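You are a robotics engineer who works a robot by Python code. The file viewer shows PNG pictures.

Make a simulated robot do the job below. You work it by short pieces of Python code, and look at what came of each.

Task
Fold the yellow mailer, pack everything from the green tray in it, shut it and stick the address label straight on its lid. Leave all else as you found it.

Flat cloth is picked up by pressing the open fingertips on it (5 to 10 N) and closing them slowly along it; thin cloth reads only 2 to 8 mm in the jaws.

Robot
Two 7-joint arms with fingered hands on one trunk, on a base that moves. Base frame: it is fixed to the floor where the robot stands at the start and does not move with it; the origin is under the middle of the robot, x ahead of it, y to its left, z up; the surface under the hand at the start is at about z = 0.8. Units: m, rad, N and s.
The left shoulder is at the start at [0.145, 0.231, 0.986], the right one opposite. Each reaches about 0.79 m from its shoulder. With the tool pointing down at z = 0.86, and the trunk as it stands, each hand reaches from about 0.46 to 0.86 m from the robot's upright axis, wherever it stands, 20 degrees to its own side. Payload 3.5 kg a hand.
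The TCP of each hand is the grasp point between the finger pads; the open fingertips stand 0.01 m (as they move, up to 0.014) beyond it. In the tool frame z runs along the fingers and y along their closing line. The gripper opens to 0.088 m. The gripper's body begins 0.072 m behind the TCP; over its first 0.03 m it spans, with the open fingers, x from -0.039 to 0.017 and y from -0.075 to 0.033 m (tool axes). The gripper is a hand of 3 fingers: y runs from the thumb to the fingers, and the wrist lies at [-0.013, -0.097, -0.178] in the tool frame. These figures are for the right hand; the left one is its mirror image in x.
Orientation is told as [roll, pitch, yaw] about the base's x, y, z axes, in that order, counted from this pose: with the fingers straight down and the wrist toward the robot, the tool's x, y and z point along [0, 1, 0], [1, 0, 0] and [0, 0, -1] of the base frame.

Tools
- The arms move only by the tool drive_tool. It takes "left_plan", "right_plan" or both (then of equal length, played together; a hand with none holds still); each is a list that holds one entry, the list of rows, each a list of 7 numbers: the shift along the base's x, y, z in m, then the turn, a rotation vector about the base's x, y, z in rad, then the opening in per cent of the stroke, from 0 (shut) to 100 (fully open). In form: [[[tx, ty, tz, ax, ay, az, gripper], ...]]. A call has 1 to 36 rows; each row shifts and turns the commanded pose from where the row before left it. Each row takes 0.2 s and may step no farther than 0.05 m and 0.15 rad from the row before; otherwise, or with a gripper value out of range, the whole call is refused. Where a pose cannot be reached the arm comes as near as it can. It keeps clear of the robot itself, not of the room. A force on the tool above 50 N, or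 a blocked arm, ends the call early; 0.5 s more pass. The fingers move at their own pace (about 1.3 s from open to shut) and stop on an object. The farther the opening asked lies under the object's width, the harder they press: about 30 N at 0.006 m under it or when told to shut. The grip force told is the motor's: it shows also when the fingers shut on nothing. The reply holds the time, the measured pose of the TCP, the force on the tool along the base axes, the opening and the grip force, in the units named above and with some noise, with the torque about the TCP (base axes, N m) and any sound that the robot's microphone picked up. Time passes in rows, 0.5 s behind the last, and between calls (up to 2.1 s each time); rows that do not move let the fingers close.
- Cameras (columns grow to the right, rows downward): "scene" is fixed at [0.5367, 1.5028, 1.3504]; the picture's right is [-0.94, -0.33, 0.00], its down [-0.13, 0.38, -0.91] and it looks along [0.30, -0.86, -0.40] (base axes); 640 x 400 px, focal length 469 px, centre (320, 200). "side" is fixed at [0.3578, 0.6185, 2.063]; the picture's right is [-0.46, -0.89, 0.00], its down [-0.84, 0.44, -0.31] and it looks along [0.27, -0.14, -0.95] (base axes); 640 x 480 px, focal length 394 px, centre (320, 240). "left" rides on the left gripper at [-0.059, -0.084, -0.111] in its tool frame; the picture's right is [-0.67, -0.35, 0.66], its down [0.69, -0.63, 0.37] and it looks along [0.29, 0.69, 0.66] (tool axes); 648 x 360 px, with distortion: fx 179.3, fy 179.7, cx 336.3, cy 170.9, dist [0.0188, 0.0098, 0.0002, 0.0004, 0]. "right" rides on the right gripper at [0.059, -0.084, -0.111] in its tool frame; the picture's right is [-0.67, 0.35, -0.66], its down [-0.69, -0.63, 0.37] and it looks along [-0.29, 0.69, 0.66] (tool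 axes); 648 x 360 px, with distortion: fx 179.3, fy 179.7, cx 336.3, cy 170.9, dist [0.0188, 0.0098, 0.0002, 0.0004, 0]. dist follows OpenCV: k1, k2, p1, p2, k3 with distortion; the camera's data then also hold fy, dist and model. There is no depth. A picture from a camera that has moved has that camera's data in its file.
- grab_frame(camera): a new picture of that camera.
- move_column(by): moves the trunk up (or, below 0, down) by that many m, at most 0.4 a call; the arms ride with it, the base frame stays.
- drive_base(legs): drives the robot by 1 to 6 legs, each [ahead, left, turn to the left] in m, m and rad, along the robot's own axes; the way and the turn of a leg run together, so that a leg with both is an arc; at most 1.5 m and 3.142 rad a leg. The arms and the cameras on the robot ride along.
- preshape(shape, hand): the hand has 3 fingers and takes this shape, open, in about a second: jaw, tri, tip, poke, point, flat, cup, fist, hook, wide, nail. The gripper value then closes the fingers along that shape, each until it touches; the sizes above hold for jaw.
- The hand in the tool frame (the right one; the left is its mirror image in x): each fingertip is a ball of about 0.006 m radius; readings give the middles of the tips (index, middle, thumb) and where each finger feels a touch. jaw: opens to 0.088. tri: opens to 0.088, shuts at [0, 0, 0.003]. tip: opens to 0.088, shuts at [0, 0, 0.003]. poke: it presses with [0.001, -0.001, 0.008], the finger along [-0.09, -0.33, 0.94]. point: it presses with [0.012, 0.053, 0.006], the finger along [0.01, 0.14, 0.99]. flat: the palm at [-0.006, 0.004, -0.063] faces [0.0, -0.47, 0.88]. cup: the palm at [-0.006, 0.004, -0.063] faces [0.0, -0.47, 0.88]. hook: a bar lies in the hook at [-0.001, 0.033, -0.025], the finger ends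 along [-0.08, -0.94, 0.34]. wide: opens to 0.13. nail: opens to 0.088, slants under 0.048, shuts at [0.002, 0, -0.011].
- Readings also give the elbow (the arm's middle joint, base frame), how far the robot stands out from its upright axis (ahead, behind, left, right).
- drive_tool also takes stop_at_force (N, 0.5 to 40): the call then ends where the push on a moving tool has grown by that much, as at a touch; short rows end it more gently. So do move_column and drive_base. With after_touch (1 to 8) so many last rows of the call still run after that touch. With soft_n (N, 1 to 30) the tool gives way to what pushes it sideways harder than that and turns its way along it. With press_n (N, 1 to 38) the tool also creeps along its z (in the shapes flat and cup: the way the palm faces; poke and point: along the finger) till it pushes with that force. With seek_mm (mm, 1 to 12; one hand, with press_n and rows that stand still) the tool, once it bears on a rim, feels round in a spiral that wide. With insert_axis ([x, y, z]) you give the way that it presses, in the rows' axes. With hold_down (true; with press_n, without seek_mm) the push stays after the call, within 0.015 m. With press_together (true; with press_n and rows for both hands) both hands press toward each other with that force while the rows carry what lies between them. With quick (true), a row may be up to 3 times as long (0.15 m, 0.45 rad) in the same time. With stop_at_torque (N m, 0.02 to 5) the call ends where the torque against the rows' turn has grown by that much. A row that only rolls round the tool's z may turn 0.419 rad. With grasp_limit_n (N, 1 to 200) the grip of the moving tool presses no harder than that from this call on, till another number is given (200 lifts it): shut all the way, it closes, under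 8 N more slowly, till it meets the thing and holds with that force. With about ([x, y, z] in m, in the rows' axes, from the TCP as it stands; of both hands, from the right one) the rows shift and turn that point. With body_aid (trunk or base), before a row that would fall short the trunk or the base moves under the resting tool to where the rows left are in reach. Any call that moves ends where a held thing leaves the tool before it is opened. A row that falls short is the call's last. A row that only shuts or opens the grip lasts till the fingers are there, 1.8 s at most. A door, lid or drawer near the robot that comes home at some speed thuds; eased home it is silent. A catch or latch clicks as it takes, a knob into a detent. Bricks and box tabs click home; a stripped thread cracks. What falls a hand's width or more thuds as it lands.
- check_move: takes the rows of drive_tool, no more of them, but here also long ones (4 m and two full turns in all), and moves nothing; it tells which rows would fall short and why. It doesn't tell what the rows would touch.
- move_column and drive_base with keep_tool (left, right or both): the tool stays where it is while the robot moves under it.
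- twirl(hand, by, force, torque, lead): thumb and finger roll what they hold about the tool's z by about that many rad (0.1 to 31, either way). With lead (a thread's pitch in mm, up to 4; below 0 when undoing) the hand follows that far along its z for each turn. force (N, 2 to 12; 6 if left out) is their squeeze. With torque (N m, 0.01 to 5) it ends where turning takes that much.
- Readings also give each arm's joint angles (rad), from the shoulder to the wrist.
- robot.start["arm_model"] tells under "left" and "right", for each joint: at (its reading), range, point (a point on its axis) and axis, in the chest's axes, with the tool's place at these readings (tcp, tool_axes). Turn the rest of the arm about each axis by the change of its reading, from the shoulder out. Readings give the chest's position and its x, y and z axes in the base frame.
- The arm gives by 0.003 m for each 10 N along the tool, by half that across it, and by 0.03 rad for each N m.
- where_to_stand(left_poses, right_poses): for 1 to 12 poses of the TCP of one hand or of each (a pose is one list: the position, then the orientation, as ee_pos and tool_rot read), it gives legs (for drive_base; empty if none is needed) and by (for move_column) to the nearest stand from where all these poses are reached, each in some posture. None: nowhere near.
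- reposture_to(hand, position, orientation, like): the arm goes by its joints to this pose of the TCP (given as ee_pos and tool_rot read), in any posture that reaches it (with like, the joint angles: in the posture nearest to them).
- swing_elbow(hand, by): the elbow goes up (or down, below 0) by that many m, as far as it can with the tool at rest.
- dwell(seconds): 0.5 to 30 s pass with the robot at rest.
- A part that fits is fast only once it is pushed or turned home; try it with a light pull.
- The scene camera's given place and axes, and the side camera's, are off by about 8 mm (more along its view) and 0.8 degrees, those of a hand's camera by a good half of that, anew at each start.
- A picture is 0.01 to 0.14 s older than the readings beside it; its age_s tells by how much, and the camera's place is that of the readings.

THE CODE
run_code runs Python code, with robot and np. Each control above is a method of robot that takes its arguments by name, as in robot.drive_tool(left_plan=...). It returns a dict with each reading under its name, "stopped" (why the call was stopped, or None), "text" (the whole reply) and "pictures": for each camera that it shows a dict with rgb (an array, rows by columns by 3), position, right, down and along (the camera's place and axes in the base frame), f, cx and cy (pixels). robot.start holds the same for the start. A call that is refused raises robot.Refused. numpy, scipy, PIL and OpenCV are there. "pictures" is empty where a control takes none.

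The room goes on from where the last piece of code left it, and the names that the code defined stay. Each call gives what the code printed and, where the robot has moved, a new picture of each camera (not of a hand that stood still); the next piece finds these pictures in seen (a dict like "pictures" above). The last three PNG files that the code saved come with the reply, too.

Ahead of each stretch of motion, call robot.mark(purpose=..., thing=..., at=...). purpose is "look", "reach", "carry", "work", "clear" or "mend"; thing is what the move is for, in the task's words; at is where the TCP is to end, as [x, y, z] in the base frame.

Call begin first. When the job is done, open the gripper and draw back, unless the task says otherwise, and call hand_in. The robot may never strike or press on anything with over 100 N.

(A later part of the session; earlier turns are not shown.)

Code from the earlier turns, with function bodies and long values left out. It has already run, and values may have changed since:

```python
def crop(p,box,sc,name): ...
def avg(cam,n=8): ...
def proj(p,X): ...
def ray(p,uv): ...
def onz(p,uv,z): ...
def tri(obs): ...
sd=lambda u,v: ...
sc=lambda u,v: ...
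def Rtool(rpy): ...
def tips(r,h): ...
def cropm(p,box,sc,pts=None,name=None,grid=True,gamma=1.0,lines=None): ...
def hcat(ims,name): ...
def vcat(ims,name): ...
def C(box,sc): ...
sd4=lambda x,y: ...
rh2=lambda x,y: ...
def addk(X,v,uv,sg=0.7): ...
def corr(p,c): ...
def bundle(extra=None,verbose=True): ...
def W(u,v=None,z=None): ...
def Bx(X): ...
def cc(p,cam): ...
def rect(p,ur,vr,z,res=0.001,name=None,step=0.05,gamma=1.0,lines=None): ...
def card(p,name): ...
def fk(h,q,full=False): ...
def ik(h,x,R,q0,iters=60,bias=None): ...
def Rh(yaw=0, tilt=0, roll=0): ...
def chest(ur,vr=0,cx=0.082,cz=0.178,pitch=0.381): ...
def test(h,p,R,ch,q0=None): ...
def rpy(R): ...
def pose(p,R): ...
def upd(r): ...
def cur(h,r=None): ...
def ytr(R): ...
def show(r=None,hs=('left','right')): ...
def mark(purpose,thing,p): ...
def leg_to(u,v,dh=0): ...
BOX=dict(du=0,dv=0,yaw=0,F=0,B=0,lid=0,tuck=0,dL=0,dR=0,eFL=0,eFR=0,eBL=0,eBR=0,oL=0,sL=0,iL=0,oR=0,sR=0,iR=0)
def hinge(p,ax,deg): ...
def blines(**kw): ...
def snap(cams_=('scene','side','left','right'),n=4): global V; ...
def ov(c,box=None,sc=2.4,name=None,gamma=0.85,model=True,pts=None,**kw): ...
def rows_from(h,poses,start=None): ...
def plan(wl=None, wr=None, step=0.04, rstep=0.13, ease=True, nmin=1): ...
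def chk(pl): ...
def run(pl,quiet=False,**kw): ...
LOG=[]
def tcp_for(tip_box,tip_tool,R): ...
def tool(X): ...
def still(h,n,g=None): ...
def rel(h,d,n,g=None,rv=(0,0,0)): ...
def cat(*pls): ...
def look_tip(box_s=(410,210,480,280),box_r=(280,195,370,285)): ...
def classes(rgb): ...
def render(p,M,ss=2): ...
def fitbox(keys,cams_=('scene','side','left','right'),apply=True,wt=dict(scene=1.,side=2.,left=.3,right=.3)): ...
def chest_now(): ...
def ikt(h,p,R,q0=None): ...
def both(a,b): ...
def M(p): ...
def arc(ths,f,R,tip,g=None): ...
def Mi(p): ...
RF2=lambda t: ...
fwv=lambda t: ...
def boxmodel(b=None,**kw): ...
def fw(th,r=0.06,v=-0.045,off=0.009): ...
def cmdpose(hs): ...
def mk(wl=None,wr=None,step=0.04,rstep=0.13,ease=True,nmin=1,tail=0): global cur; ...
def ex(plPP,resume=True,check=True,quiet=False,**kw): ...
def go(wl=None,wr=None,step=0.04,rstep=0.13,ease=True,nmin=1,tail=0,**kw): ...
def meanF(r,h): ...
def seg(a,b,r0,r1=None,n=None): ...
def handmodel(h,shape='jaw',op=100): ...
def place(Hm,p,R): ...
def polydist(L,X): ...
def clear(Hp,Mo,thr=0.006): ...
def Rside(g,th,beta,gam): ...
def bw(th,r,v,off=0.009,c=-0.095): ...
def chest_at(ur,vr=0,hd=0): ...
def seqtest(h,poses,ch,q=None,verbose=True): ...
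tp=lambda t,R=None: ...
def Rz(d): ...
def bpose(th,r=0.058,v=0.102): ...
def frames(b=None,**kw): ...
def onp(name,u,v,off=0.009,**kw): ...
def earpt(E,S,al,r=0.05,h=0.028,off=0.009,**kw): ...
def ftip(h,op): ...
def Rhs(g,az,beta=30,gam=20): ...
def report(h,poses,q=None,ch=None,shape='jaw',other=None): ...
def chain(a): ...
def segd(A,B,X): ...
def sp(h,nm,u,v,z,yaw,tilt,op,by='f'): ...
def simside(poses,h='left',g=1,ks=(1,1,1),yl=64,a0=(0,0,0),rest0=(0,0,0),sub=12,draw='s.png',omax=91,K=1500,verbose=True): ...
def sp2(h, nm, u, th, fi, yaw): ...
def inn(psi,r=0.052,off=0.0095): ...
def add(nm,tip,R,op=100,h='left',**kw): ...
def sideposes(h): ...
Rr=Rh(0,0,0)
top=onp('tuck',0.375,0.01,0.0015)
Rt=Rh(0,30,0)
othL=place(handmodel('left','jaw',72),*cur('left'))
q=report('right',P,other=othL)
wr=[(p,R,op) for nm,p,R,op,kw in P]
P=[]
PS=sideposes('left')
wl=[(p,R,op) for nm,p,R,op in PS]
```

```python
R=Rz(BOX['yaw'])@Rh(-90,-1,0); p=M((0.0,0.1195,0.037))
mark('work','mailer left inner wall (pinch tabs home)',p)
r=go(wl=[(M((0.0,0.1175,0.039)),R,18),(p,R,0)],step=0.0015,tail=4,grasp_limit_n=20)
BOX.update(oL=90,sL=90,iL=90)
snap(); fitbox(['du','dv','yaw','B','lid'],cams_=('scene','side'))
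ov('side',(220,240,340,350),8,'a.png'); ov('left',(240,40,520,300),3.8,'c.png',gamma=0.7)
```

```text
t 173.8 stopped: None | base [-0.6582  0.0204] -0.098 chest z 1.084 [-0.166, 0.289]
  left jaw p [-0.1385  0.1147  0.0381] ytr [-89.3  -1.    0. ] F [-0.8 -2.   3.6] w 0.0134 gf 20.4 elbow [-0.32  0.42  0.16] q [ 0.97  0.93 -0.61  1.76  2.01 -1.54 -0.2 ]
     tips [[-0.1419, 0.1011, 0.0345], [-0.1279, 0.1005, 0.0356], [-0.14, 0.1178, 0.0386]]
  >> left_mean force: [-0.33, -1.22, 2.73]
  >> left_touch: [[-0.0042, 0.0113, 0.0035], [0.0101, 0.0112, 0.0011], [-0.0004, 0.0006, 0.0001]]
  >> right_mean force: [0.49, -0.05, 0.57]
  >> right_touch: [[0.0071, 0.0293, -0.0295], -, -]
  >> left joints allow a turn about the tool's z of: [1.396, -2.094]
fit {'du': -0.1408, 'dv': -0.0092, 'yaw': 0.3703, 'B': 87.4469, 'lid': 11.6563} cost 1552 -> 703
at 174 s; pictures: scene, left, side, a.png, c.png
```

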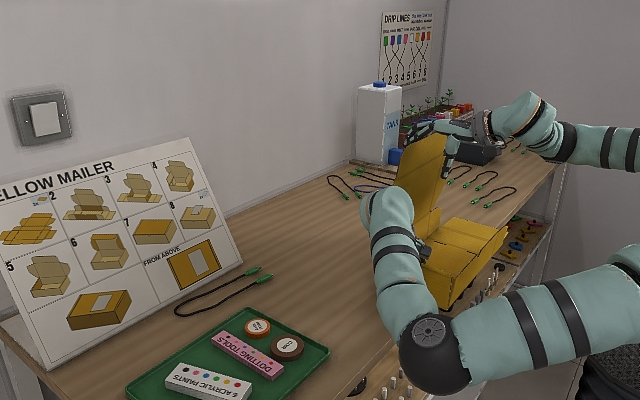

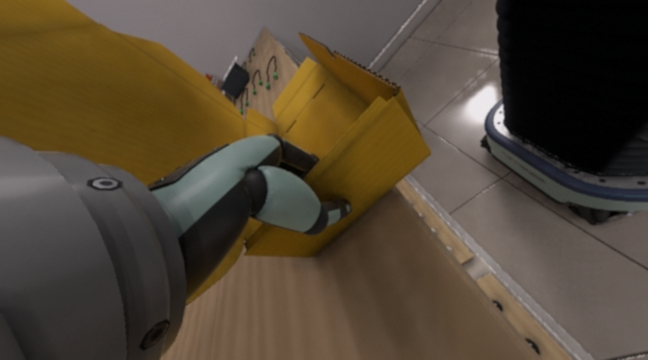

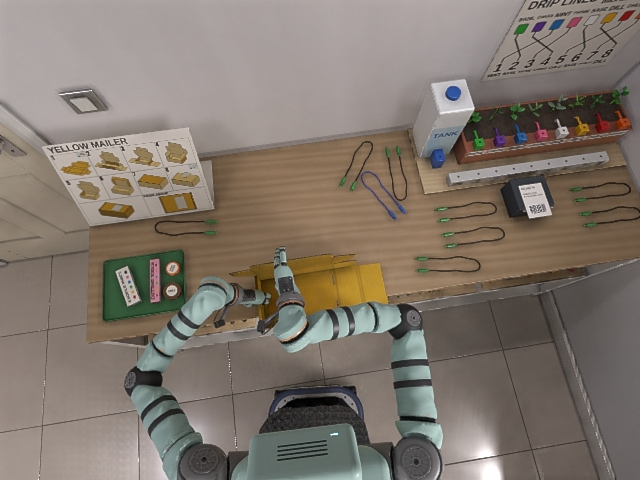

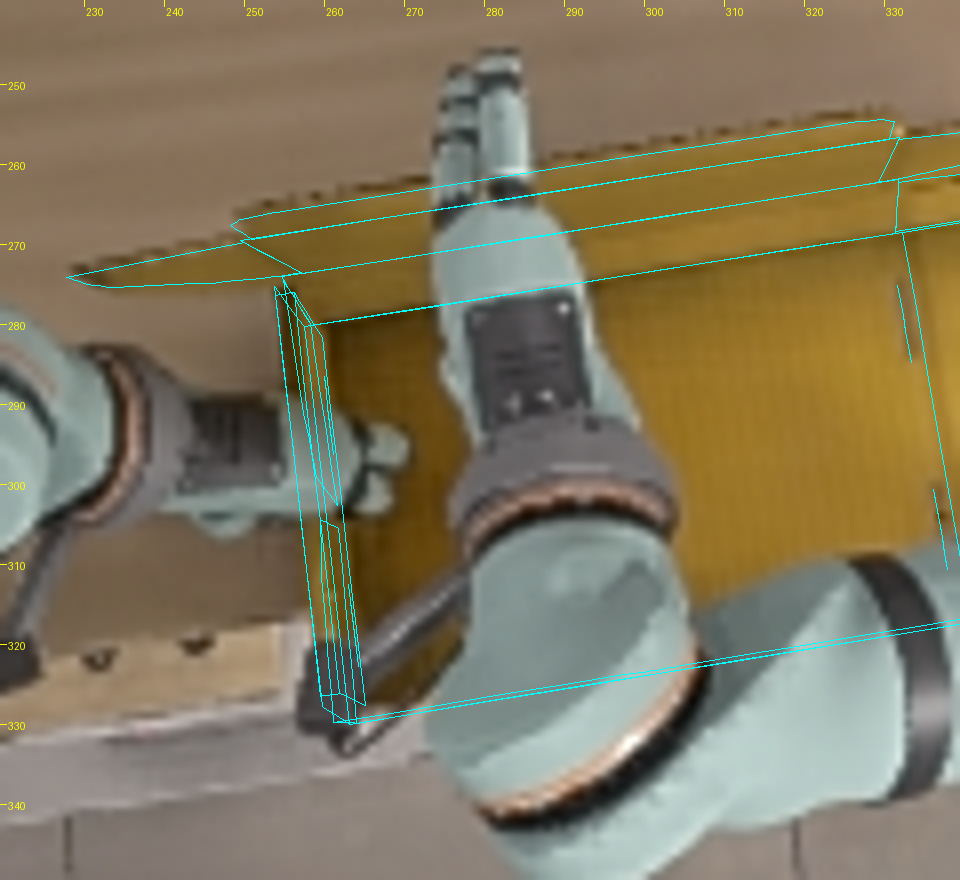

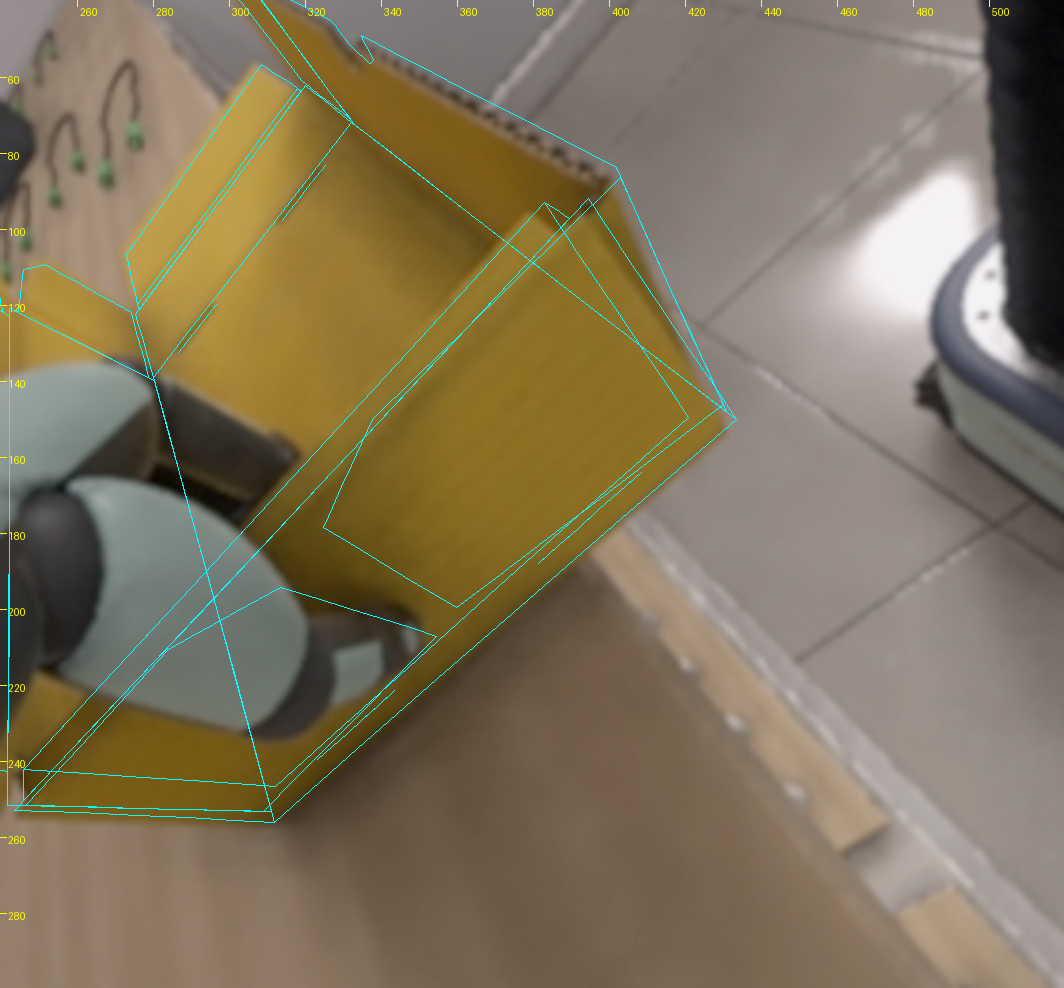

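```python
print(LOG[-1]['text']); print([k for k in LOG[-1].keys()])
for r_ in LOG[-4:]:
    print([l for l in r_['text'].split('\n') if 'sound' in l.lower() or 'click' in l.lower() or 'heard' in l.lower()])
a=ov('left',(350,60,440,160),7,None,gamma=0.6,model=False); b=ov('scene',(425,250,475,315),10,None,gamma=0.6,model=False)
hcat([a,b],'a.png')
```

```text
time_s: 173.8
left_ee_pos: [0.6203, 0.7007, 0.8381]
left_tool_rot: [0.0, 0.017, -1.88]
left_contact_force: [-1.4, -1.6, 3.6]
left_mean force: [-0.33, -1.22, 2.73]
left_wrist_torque: [-0.03, 0.02, -0.05]
left_gripper_width: 0.0134
left_finger_force: 20.4
left_shape: jaw
left_fingertips: [[-0.0036, 0.0136, 0.0034], [0.0104, 0.0143, 0.0023], [-0.0015, -0.0032, -0.0004]]
left_touch: [[-0.0042, 0.0113, 0.0035], [0.0101, 0.0112, 0.0011], [-0.0004, 0.0006, 0.0001]]
left_joint angles: [0.97, 0.927, -0.611, 1.765, 2.011, -1.541, -0.199]
left_elbow: [0.5386, 1.0454, 0.9648]
right_ee_pos: [0.6268, 0.5934, 1.0547]
right_tool_rot: [0.003, -0.527, -0.321]
right_contact_force: [0.5, 0.1, 0.9]
right_mean force: [0.49, -0.05, 0.57]
right_wrist_torque: [-0.01, 0.02, -0.01]
right_gripper_width: 0.0871
right_finger_force: 0.1
right_shape: jaw
right_fingertips: [[0.0051, 0.0467, 0.0029], [-0.0091, 0.0501, 0.0025], [0.0002, -0.0505, 0.0014]]
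right_touch: [[0.0071, 0.0293, -0.0295], -, -]
right_joint angles: [1.607, 0.443, -0.906, 1.899, 1.103, -2.208, 2.035]
right_elbow: [0.3575, 0.386, 1.0601]
left joints allow a turn about the tool's z of: [1.396, -2.094]
trunk travel left (down, up): [-0.166, 0.289]
robot x, y, heading: [0.0973, 0.7752, -0.419]
stands out: [0.611, 0.255, 0.508, 0.315]
chest position: [0.1318, 0.757, 1.084]
chest axes: [[0.8897, -0.3989, -0.2219], [0.409, 0.9125, -0.0007], [0.2028, -0.0902, 0.9751]]
['stopped', 'text', 'time_s', 'left_ee_pos', 'left_tool_rot', 'left_contact_force', 'left_mean force', 'left_wrist_torque', 'left_gripper_width', 'left_finger_force', 'left_shape', 'left_fingertips', 'left_touch', 'left_joint angles', 'left_elbow', 'right_ee_pos', 'right_tool_rot', 'right_contact_force', 'right_mean force', 'right_wrist_torque', 'right_gripper_width', 'right_finger_force', 'right_shape', 'right_fingertips', 'right_touch', 'right_joint angles', 'right_elbow', "left joints allow a turn about the tool's z of", 'trunk travel left (down, up)', 'robot x, y, heading', 'stands out', 'chest position', 'chest axes', 'pictures']
[]
[]
[]
[]
at 174 s; pictures: a.png
```

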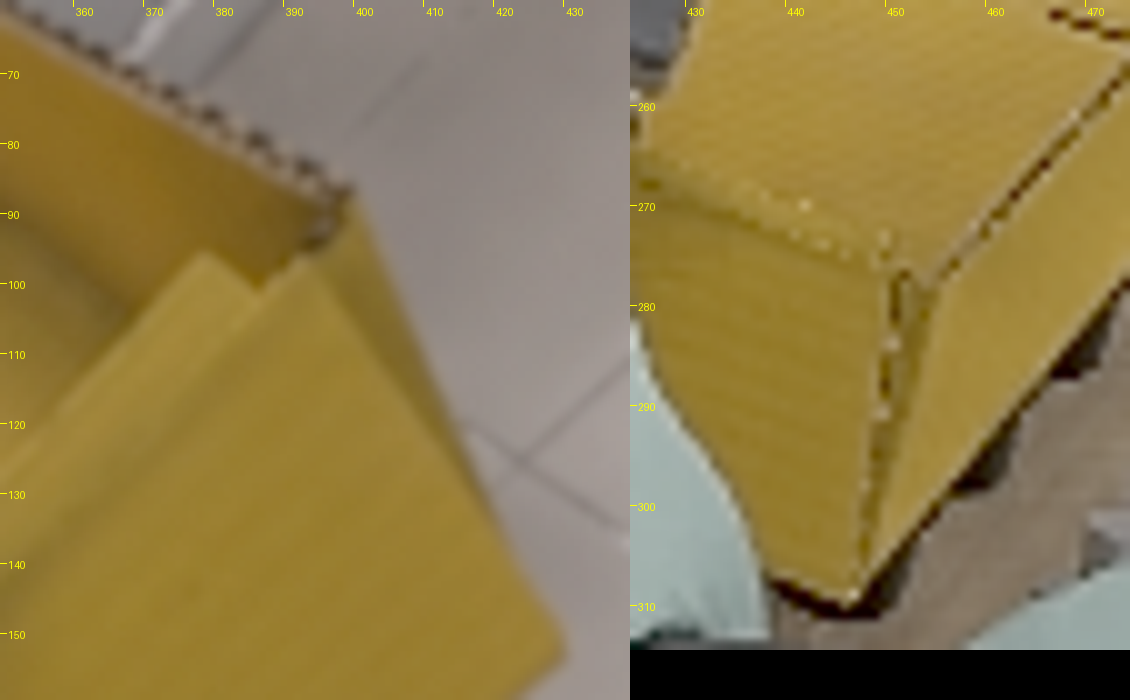

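```python
p,R=cur('left')
mark('work','mailer left inner wall (press top down)',p-[0,0,0.02])
r=run(still('left',9,0),grasp_limit_n=10,press_n=26)
snap(); 
ov('side',(220,240,340,350),8,'a.png'); ov('left',(240,0,560,300),3.4,'c.png',gamma=0.7)
```

```text
t 175.9 stopped: None | base [-0.6582  0.0204] -0.098 chest z 1.0853 [-0.166, 0.289]
  left jaw p [-0.1408  0.1138  0.0122] ytr [-89.3  -0.6   0.2] F [-0.  -3.1 17.9] w 0.0138 gf 10.1 elbow [-0.33  0.41  0.15] q [ 0.92  0.89 -0.62  1.73  1.96 -1.5  -0.26]
     tips [[-0.1452, 0.1016, 0.0105], [-0.1311, 0.1012, 0.0098], [-0.1413, 0.119, 0.0113]]
  >> left_mean force: [-0.45, -2.21, 8.77]
  >> left_touch: [[-0.007, 0.0105, 0.0059], [0.0088, 0.0082, 0.002], [0.0005, -0.0004, 0.0011]]
  >> right_mean force: [0.43, 0.13, 0.85]
  >> right_touch: [[0.0069, 0.0335, -0.0259], -, -]
  >> left joints allow a turn about the tool's z of: [2.967, -2.094]
at 176 s; pictures: scene, left, side, a.png, c.png
```

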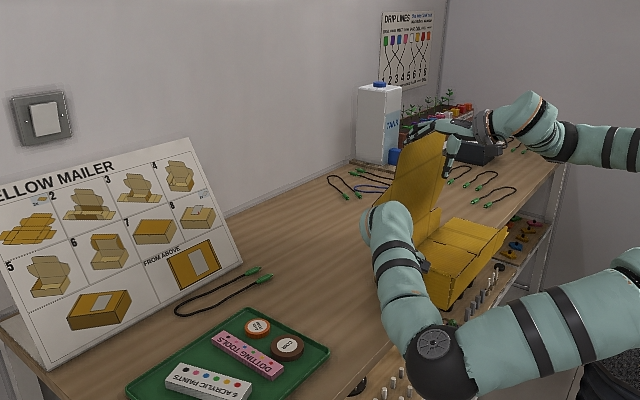

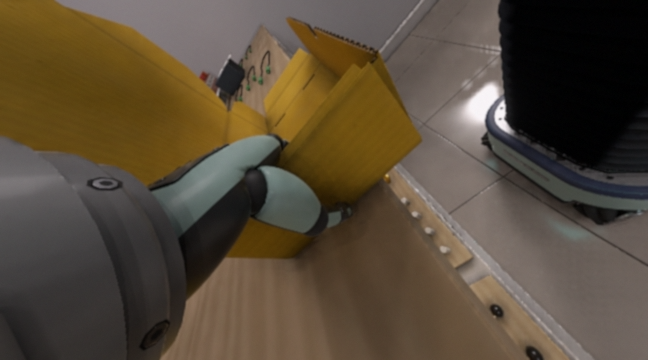

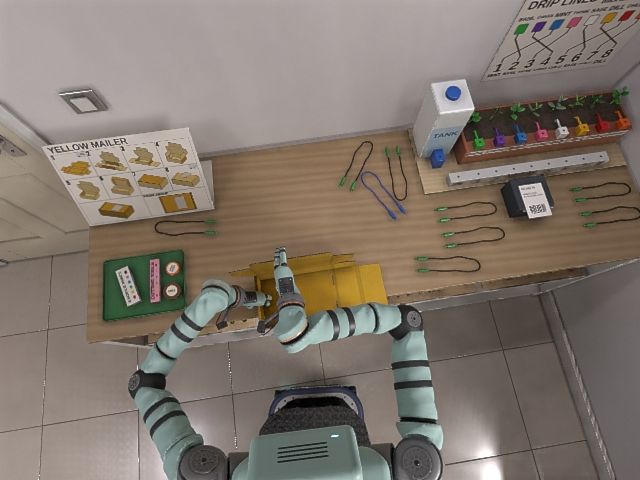

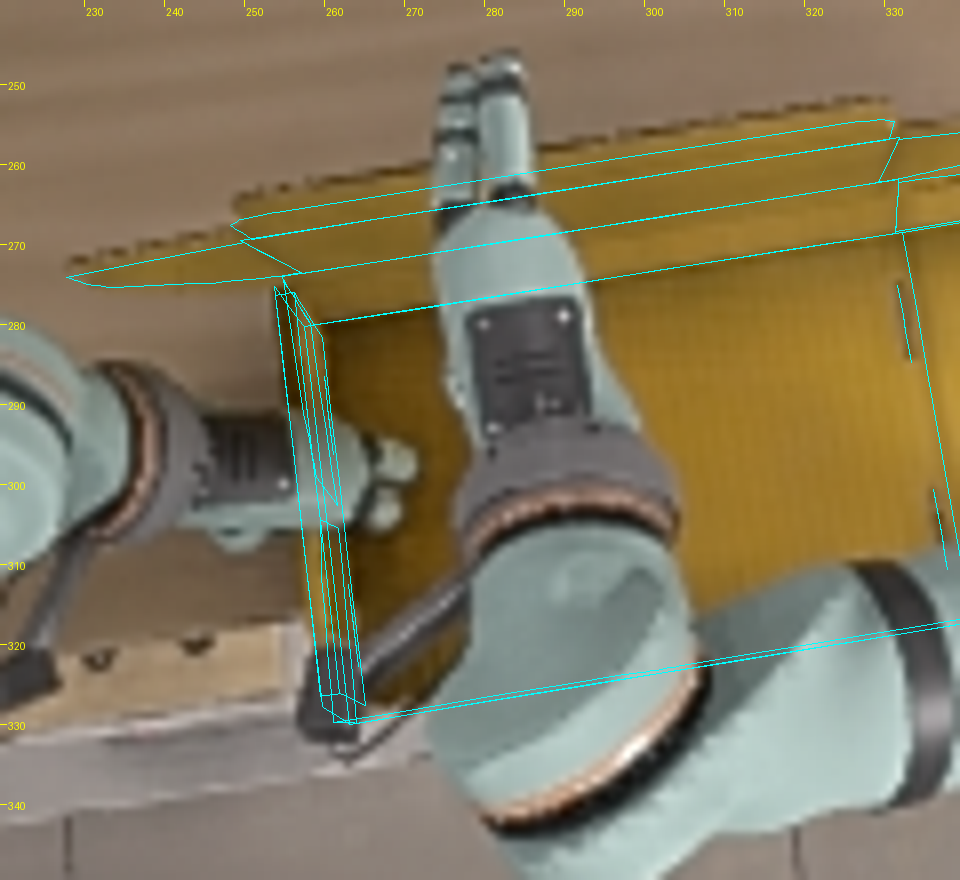

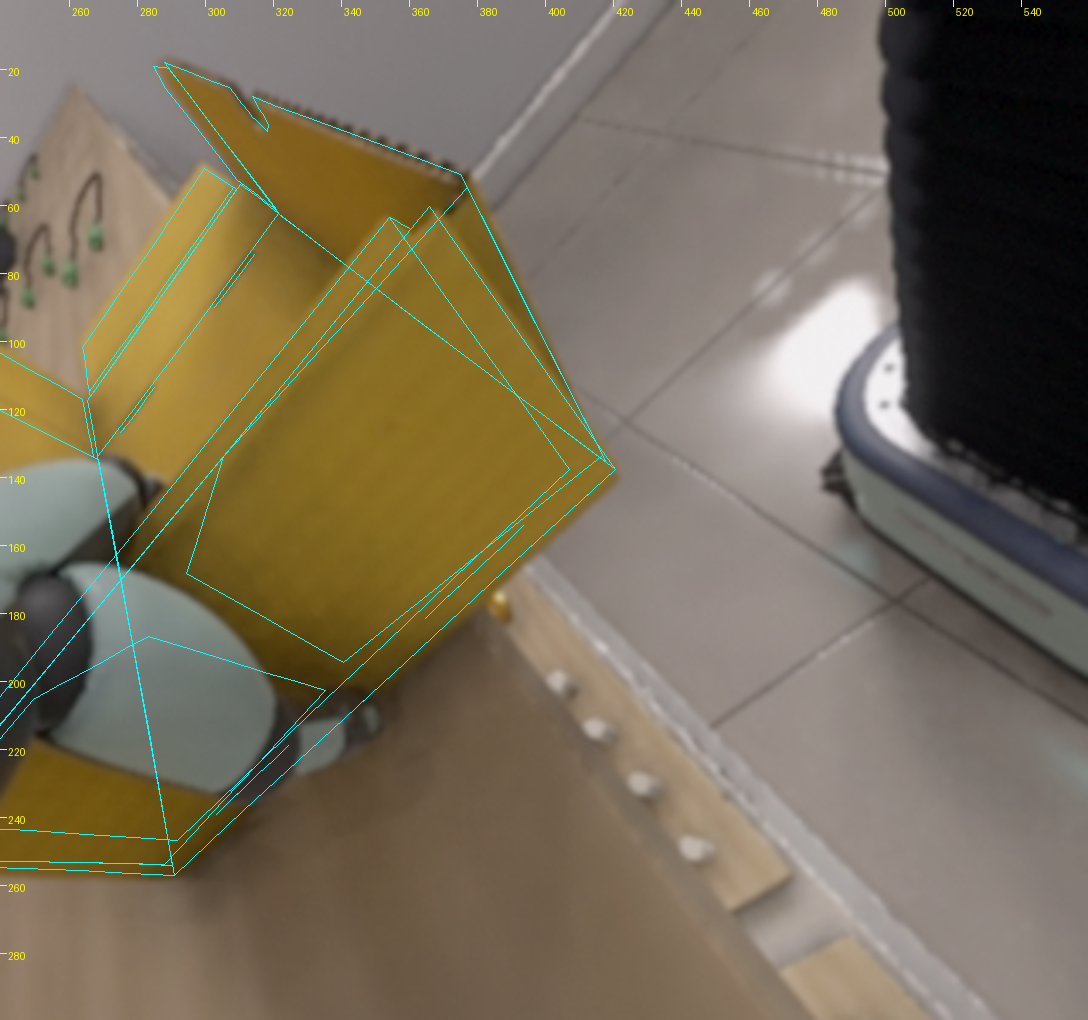

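```python
fitbox(['du','dv','yaw','B','lid'],cams_=('scene','side'))
othL=place(handmodel('left','jaw',12),*cur('left'))
MT={'right':np.array([-0.009,0.050,0.003]),'left':np.array([0.009,0.050,0.003])}
Rp=Rh(62,0,0); P=[]
add('off',np.array([-0.045,0.015,0.298]),Rt,h='right'); add('off2',np.array([-0.075,0.018,0.325]),Rh(5,26,0),h='right',lid=3)
add('mid',np.array([-0.16,0.05,0.27]),Rh(35,12,0),h='right',lid=3)
for nm,z in (('above',0.125),('near',0.093),('on',0.085)): P.append((nm,tcp_for(M((-0.043,0.1175,z)),MT['right'],Rp),Rp,100,dict(lid=3)))
q=report('right',P,other=othL)
```

```text
fit {'du': -0.1413, 'dv': -0.0096, 'yaw': 0.2043, 'B': 88.1662, 'lid': 9.5697} cost 1007 -> 731
off p [-0.089  0.017  0.276] e 0.0 [ 1.65  0.44 -0.88  1.83  1.12 -2.17  1.98] elb [-0.28 -0.26  0.27] m 0.68 {}  hands 143
off2 p [-0.121  0.016  0.306] e 0.0 [ 1.69  0.46 -0.78  1.89  1.34 -2.27  1.97] elb [-0.28 -0.27  0.29] m 0.59 {}  hands 164
mid p [-0.201  0.024  0.262] e 0.0 [ 1.55  0.54 -0.66  2.07  1.64 -2.02  1.54] elb [-0.29 -0.3   0.26] m 0.44 {}  hands 120
above p [-0.216  0.068  0.128] e 0.0 [ 1.29  0.34 -0.74  1.89  1.58 -1.84  0.87] elb [-0.31 -0.26  0.16] m 0.63 {}  hands 24
near p [-0.216  0.068  0.096] e 0.0 [ 1.21  0.32 -0.76  1.88  1.49 -1.8   0.81] elb [-0.32 -0.27  0.14] m 0.63 {}  hands 15
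on p [-0.216  0.068  0.088] e 0.0 [ 1.19  0.32 -0.76  1.88  1.47 -1.79  0.8 ] elb [-0.33 -0.27  0.13] m 0.63 {'index-oL': 2, 'index-sL': 2, 'middle-oL': 3, 'middle-sL': 1, 'middle-iL': 1}  hands 15
at 176 s; pictures: none, as the robot has not moved
```

```python
Rp=Rh(76,0,0); P=P[:2]
add('mid',np.array([-0.165,0.05,0.26]),Rh(42,12,0),h='right',lid=3)
for nm,z in (('above',0.125),('near',0.094)): P.append((nm,tcp_for(M((-0.044,0.1172,z)),MT['right'],Rp),Rp,100,dict(lid=3)))
q=report('right',P,other=othL)
wr=[(p,R,op) for nm,p,R,op,kw in P]
mark('reach','mailer left inner wall (top of the fold)',wr[-1][0])
r=go(wr=wr,step=0.03,rstep=0.13); show(hs=['left'])
snap(); fitbox(['B','lid'],cams_=('scene','side'))
ov('scene',(390,210,500,320),8,'a.png'); ov('left',(240,0,460,200),4.5,'c.png',gamma=0.7); ov('right',(200,80,460,330),4,'b.png',gamma=0.7)
```

```text
off p [-0.089  0.017  0.276] e 0.0 [ 1.65  0.44 -0.88  1.83  1.12 -2.17  1.98] elb [-0.28 -0.26  0.27] m 0.68 {}  hands 143
off2 p [-0.121  0.016  0.306] e 0.0 [ 1.69  0.46 -0.78  1.89  1.34 -2.27  1.97] elb [-0.28 -0.27  0.29] m 0.59 {}  hands 164
mid p [-0.203  0.019  0.252] e 0.0 [ 1.49  0.57 -0.63  2.08  1.64 -1.91  1.34] elb [-0.3  -0.32  0.24] m 0.43 {}  hands 117
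above p [-0.207  0.061  0.128] e 0.0 [ 1.31  0.36 -0.7   1.78  1.74 -1.78  0.53] elb [-0.31 -0.27  0.17] m 0.73 {}  hands 25
near p [-0.207  0.061  0.097] e 0.0 [ 1.23  0.34 -0.72  1.78  1.66 -1.74  0.47] elb [-0.32 -0.27  0.14] m 0.73 {}  hands 16
t 180.1 stopped: None | base [-0.6582  0.0204] -0.098 chest z 1.0854 [-0.166, 0.289]
  right jaw p [-0.2068  0.0598  0.0979] ytr [75.9 -0.3 -0.1] F [ 0.2 -0.3  0. ] w 0.0869 gf 0.2 elbow [-0.33 -0.26  0.13] q [ 1.2   0.3  -0.67  1.78  1.65 -1.82  0.49]
     tips [[-0.1998, 0.1083, 0.0945], [-0.1858, 0.1061, 0.0952], [-0.2194, 0.0109, 0.0968]]
  >> left_touch: [[-0.0064, 0.0117, 0.0058], [0.0076, 0.0105, 0.0047], [-0.0006, -0.0006, 0.0016]]
  >> right joints allow a turn about the tool's z of: [1.745, -1.571]
t 180.1 stopped: None | base [-0.6582  0.0204] -0.098 chest z 1.0854 [-0.166, 0.289]
  left jaw p [-0.1406  0.1139  0.0121] ytr [-89.3  -0.5   0.1] F [ 0.3 -0.6 17.8] w 0.0145 gf 10.2 elbow [-0.33  0.41  0.15] q [ 0.92  0.89 -0.62  1.73  1.96 -1.5  -0.26]
     tips [[-0.1451, 0.1017, 0.0104], [-0.131, 0.1014, 0.0097], [-0.1411, 0.1192, 0.0111]]
  >> left_touch: [[-0.0064, 0.0117, 0.0058], [0.0076, 0.0105, 0.0047], [-0.0006, -0.0006, 0.0016]]
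  >> right joints allow a turn about the tool's z of: [1.745, -1.571]
fit {'B': 88.2325, 'lid': 5.7831} cost 2587 -> 957
at 180 s; pictures: scene, right, side, a.png, c.png, b.png
```

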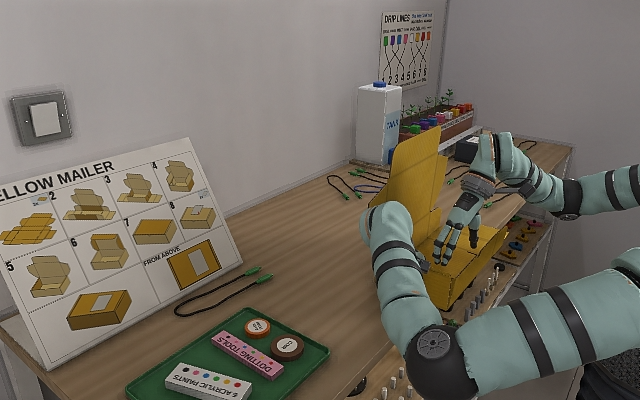

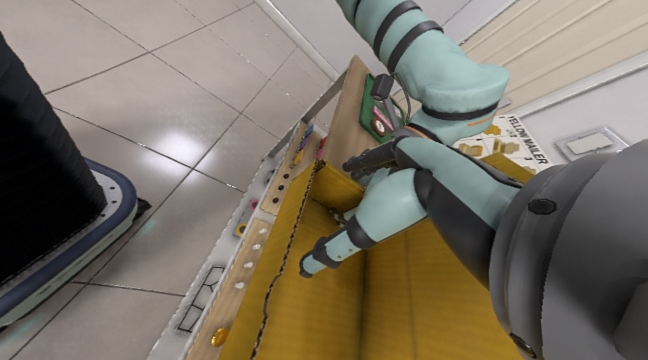

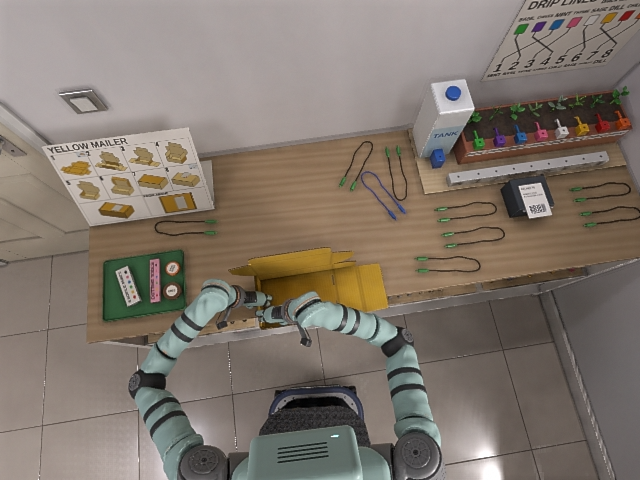

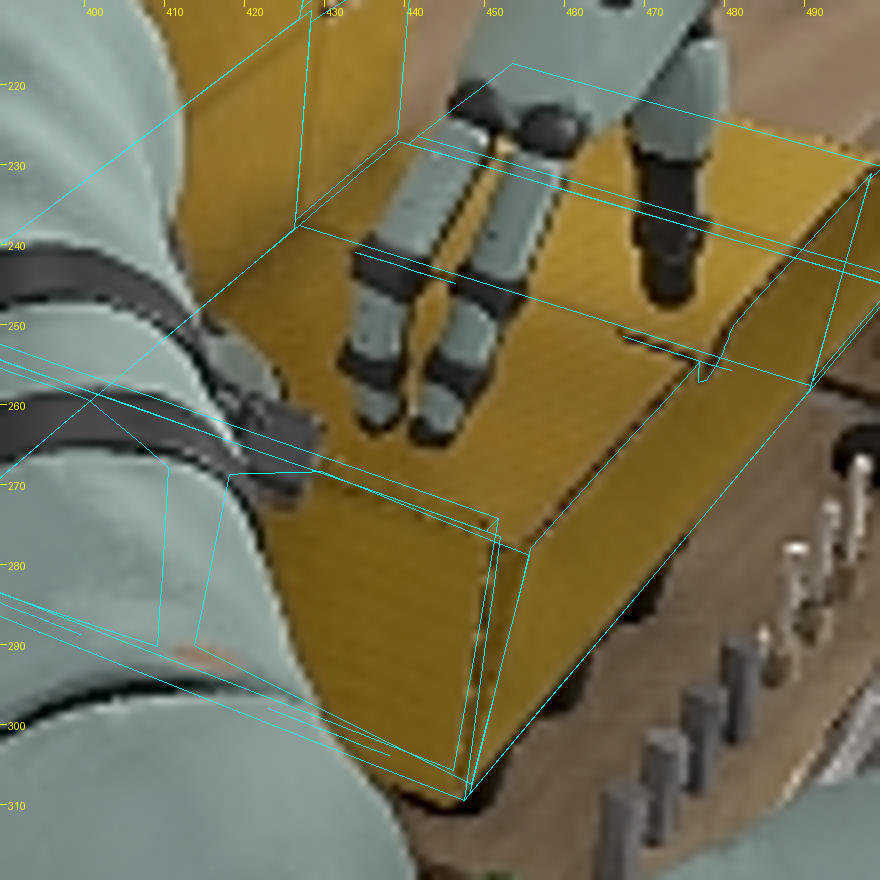

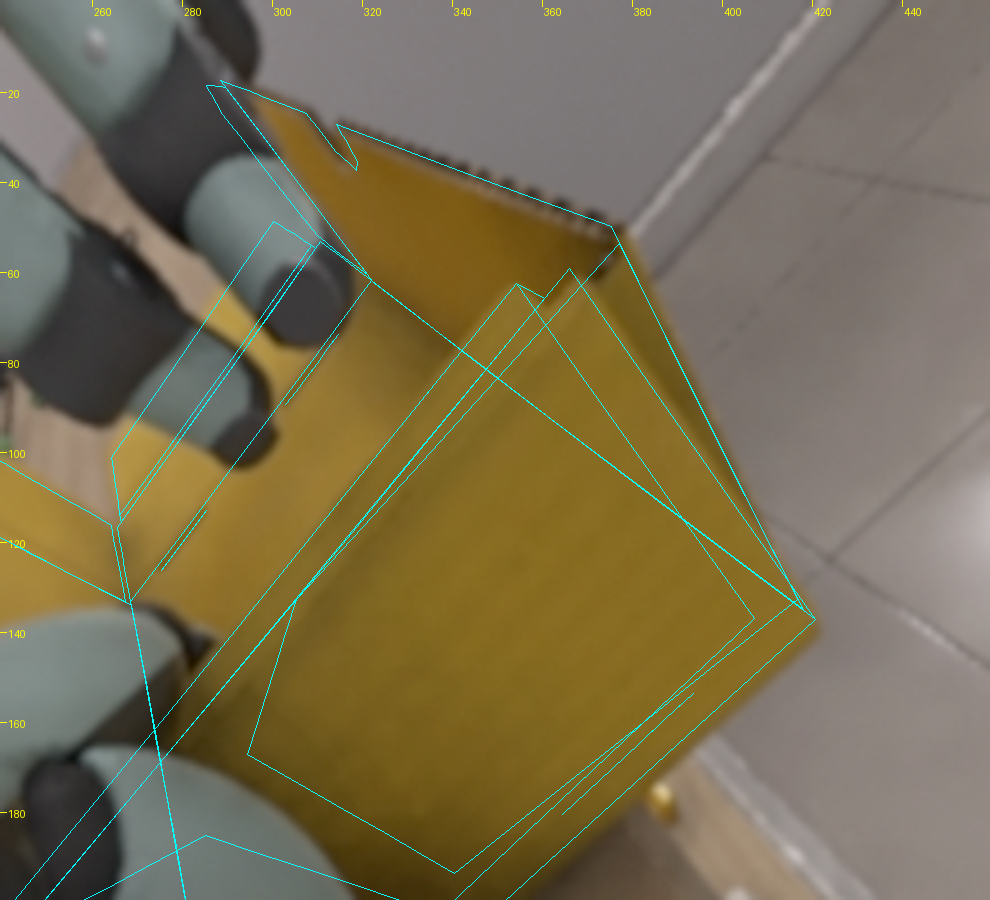

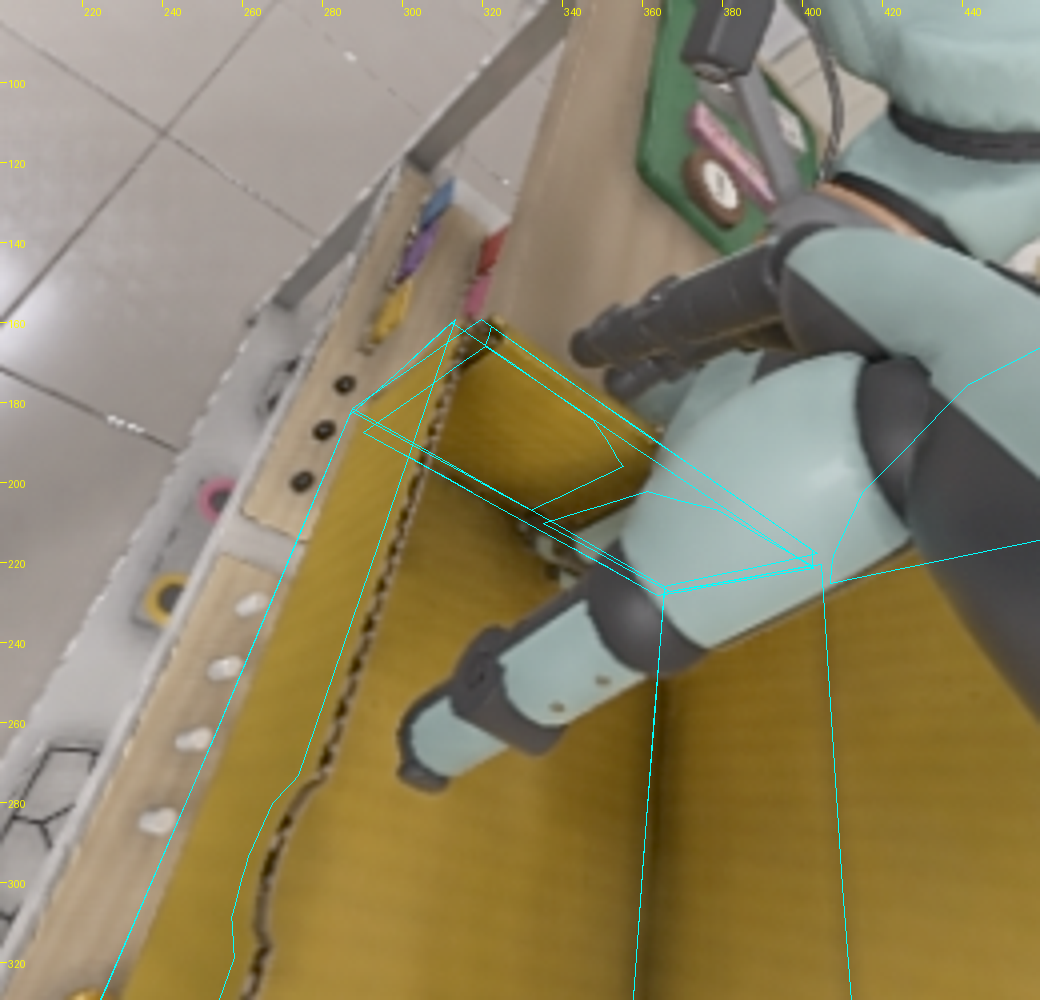

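```python
p,R=cur('right')
mark('work','mailer left inner wall (press top down)',p+[0,0.002,-0.012])
r=go(wr=[(p+[0,0.0022,-0.007],Rp,100)],step=0.004,quiet=True)
print([l for l in r['text'].split('\n') if 'click' in l.lower() or 'sound' in l.lower()])
r=run(still('right',7),press_n=16); show(hs=['left'])
snap()
ov('scene',(390,210,500,320),8,'a.png'); ov('left',(240,0,460,200),4.5,'c.png',gamma=0.7); ov('right',(260,120,420,260),6,'b.png',gamma=0.6,model=False)
```

```text
[]
t 182.8 stopped: None | base [-0.6582  0.0204] -0.098 chest z 1.0847 [-0.166, 0.289]
  right jaw p [-0.2077  0.0623  0.0838] ytr [75.9  1.7 -0.3] F [-0.6  0.8 15.9] w 0.0868 gf 0.1 elbow [-0.34 -0.26  0.12] q [ 1.15  0.28 -0.67  1.78  1.59 -1.77  0.43]
     tips [[-0.2006, 0.1109, 0.0821], [-0.1853, 0.1105, 0.0816], [-0.2197, 0.0141, 0.0822]]
  >> left_mean force: [0.79, -1.65, 16.79]
  >> left_touch: [[-0.0075, 0.0115, 0.0062], [0.0083, 0.0103, 0.0051], [0.0, -0.0008, 0.0012]]
  >> right_mean force: [-0.35, -0.2, 10.98]
  >> right_touch: [[0.0041, 0.0471, 0.0077], [-0.0133, 0.0557, 0.0082], -]
  >> right joints allow a turn about the tool's z of: [1.396, -1.745]
t 182.8 stopped: None | base [-0.6582  0.0204] -0.098 chest z 1.0847 [-0.166, 0.289]
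  left jaw p [-0.1407  0.1139  0.0121] ytr [-89.3  -0.6   0.2] F [ 0.8 -0.9 17. ] w 0.0145 gf 10.4 elbow [-0.33  0.41  0.15] q [ 0.92  0.89 -0.62  1.72  1.96 -1.5  -0.26]
     tips [[-0.1452, 0.1017, 0.0104], [-0.1311, 0.1014, 0.0097], [-0.1412, 0.1191, 0.0112]]
  >> left_mean force: [0.79, -1.65, 16.79]
  >> left_touch: [[-0.0075, 0.0115, 0.0062], [0.0083, 0.0103, 0.0051], [0.0, -0.0008, 0.0012]]
  >> right_mean force: [-0.35, -0.2, 10.98]
  >> right_touch: [[0.0041, 0.0471, 0.0077], [-0.0133, 0.0557, 0.0082], -]
  >> right joints allow a turn about the tool's z of: [1.396, -1.745]
at 183 s; pictures: scene, right, side, a.png, c.png, b.png
```

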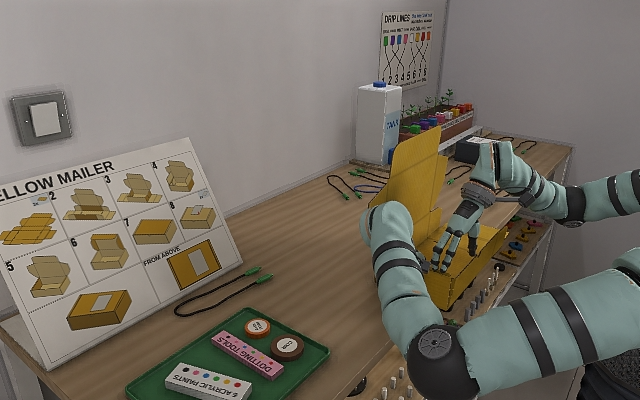

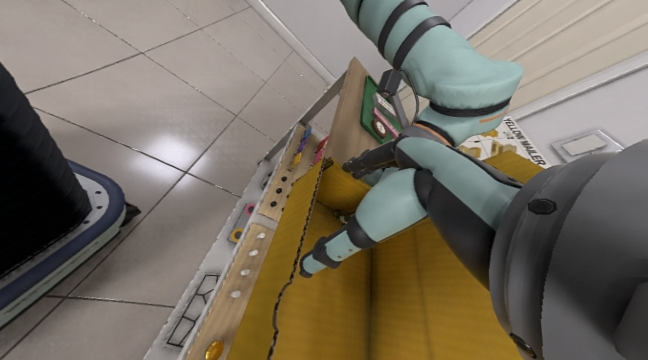

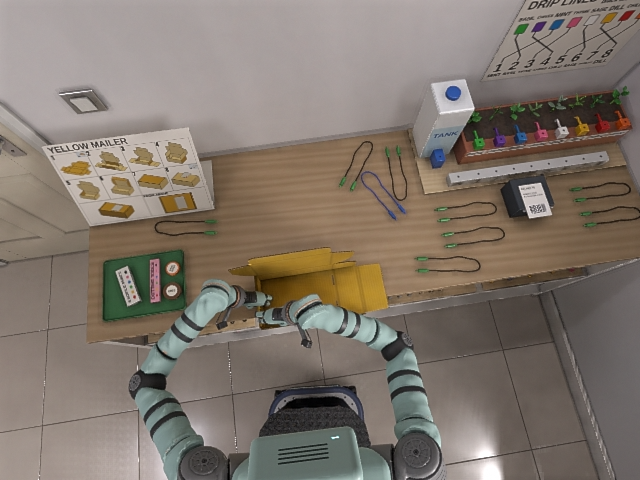

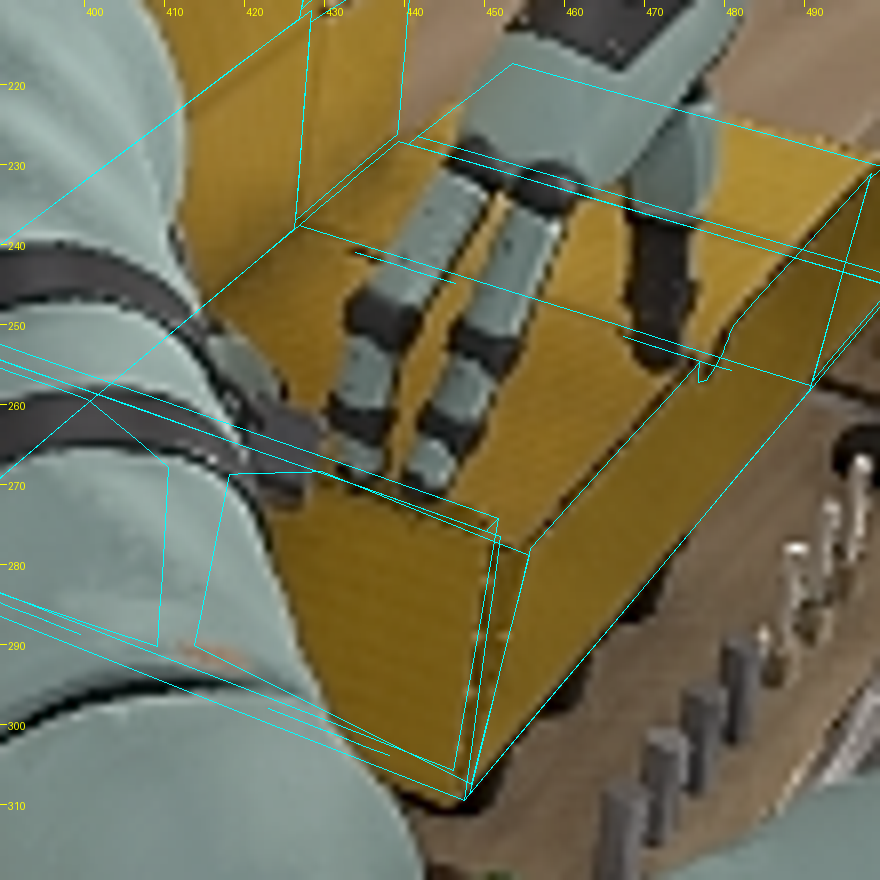

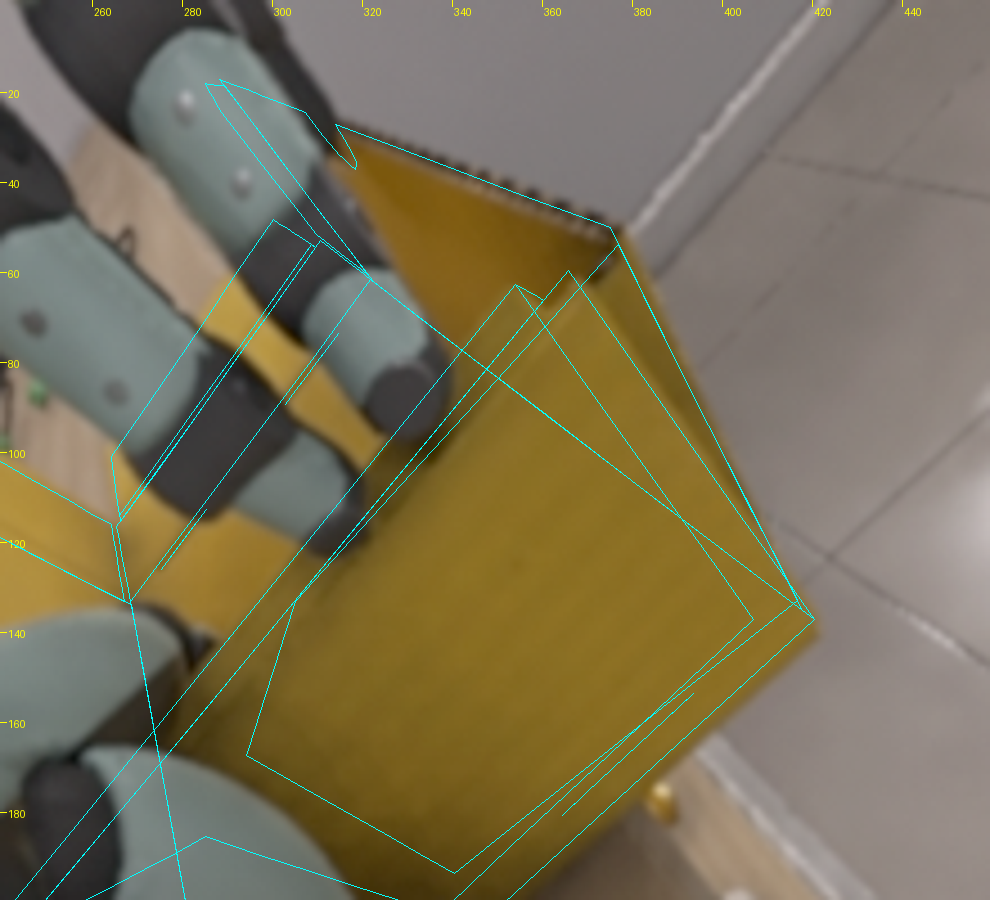

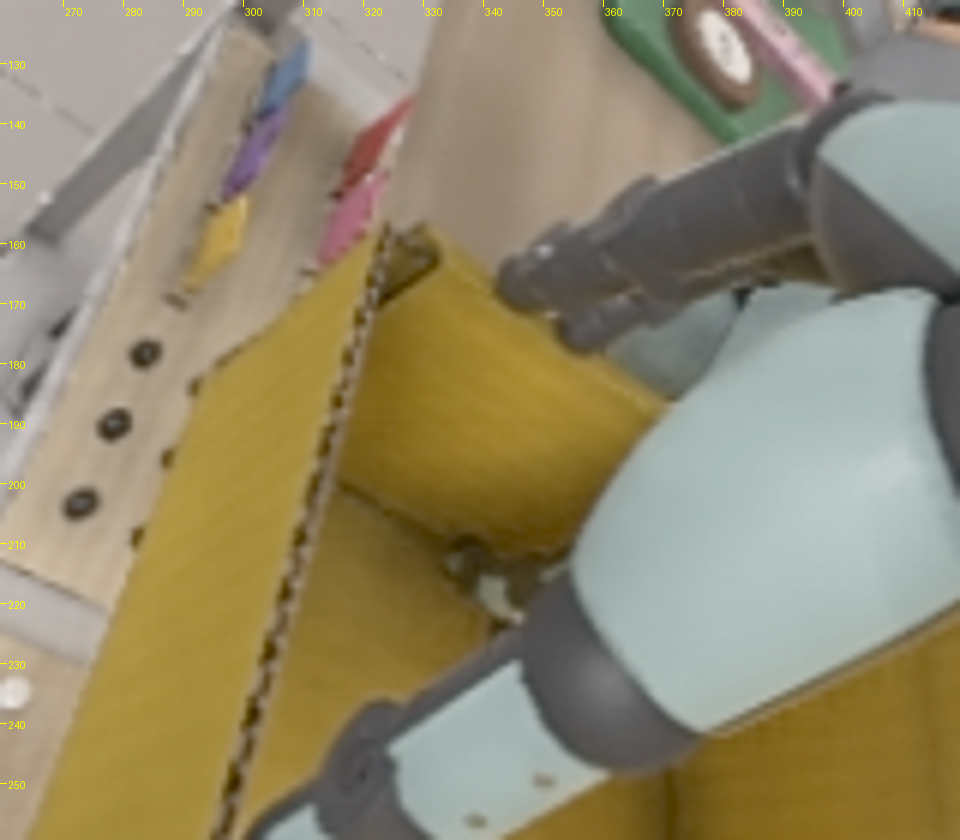

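```python
known=('time_s','left_','right_','trunk travel','robot x','stands out','chest ','left joints','right joints')
for i,r_ in enumerate(LOG):
    ex_=[l for l in r_['text'].split('\n') if not l.startswith(known)]
    if ex_: print(i,r_['time_s'],[e[:110] for e in ex_])
print(set(k for r_ in LOG for k in r_.keys()))
snap(n=10)
ov('right',(295,175,365,235),14,'b.png',gamma=0.45,model=False)
```

```text
14 42.9 ['stopped in row 13 (right hand): the held thing left the tool; the commanded pose is now the measured one']
15 43.6 ['stopped in row 1 (right hand): the held thing left the tool; the commanded pose is now the measured one']
22 57.0 ['stopped in row 6 (left hand): the held thing left the tool; the commanded pose is now the measured one']
48 154.6 ['stopped in row 5 (left hand): the force on the tool changed by as much as was asked; the commanded pose now li']
49 156.2 ['stopped in row 5 (left hand): the force on the tool changed by as much as was asked; the commanded pose now li']
{'left_mean force', "left joints allow a turn about the tool's z of", 'left_finger_force', 'left_shape', 'left_gripper_width', 'stopped in row 13 (right hand)', 'left_tool_rot', 'right_joint angles', 'robot x, y, heading', 'left_wrist_torque', 'right_wrist_torque', 'stopped', 'chest position', 'left_still pressing with', 'right_ee_pos', 'right_fingertips', 'stopped in row 5 (left hand)', 'left_touch', 'right_shape', 'stands out', 'right_finger_force', 'chest axes', "right joints allow a turn about the tool's z of", 'left_elbow', 'trunk travel left (down, up)', 'right_contact_force', 'pictures', 'text', 'right_tool_rot', 'right_still pressing with', 'left_joint angles', 'right_elbow', 'right_mean force', 'right_touch', 'left_ee_pos', 'left_contact_force', 'stopped in row 6 (left hand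)', 'left_fingertips', 'time_s', 'stopped in row 1 (right hand)', 'right_gripper_width'}
at 183 s; pictures: b.png
```

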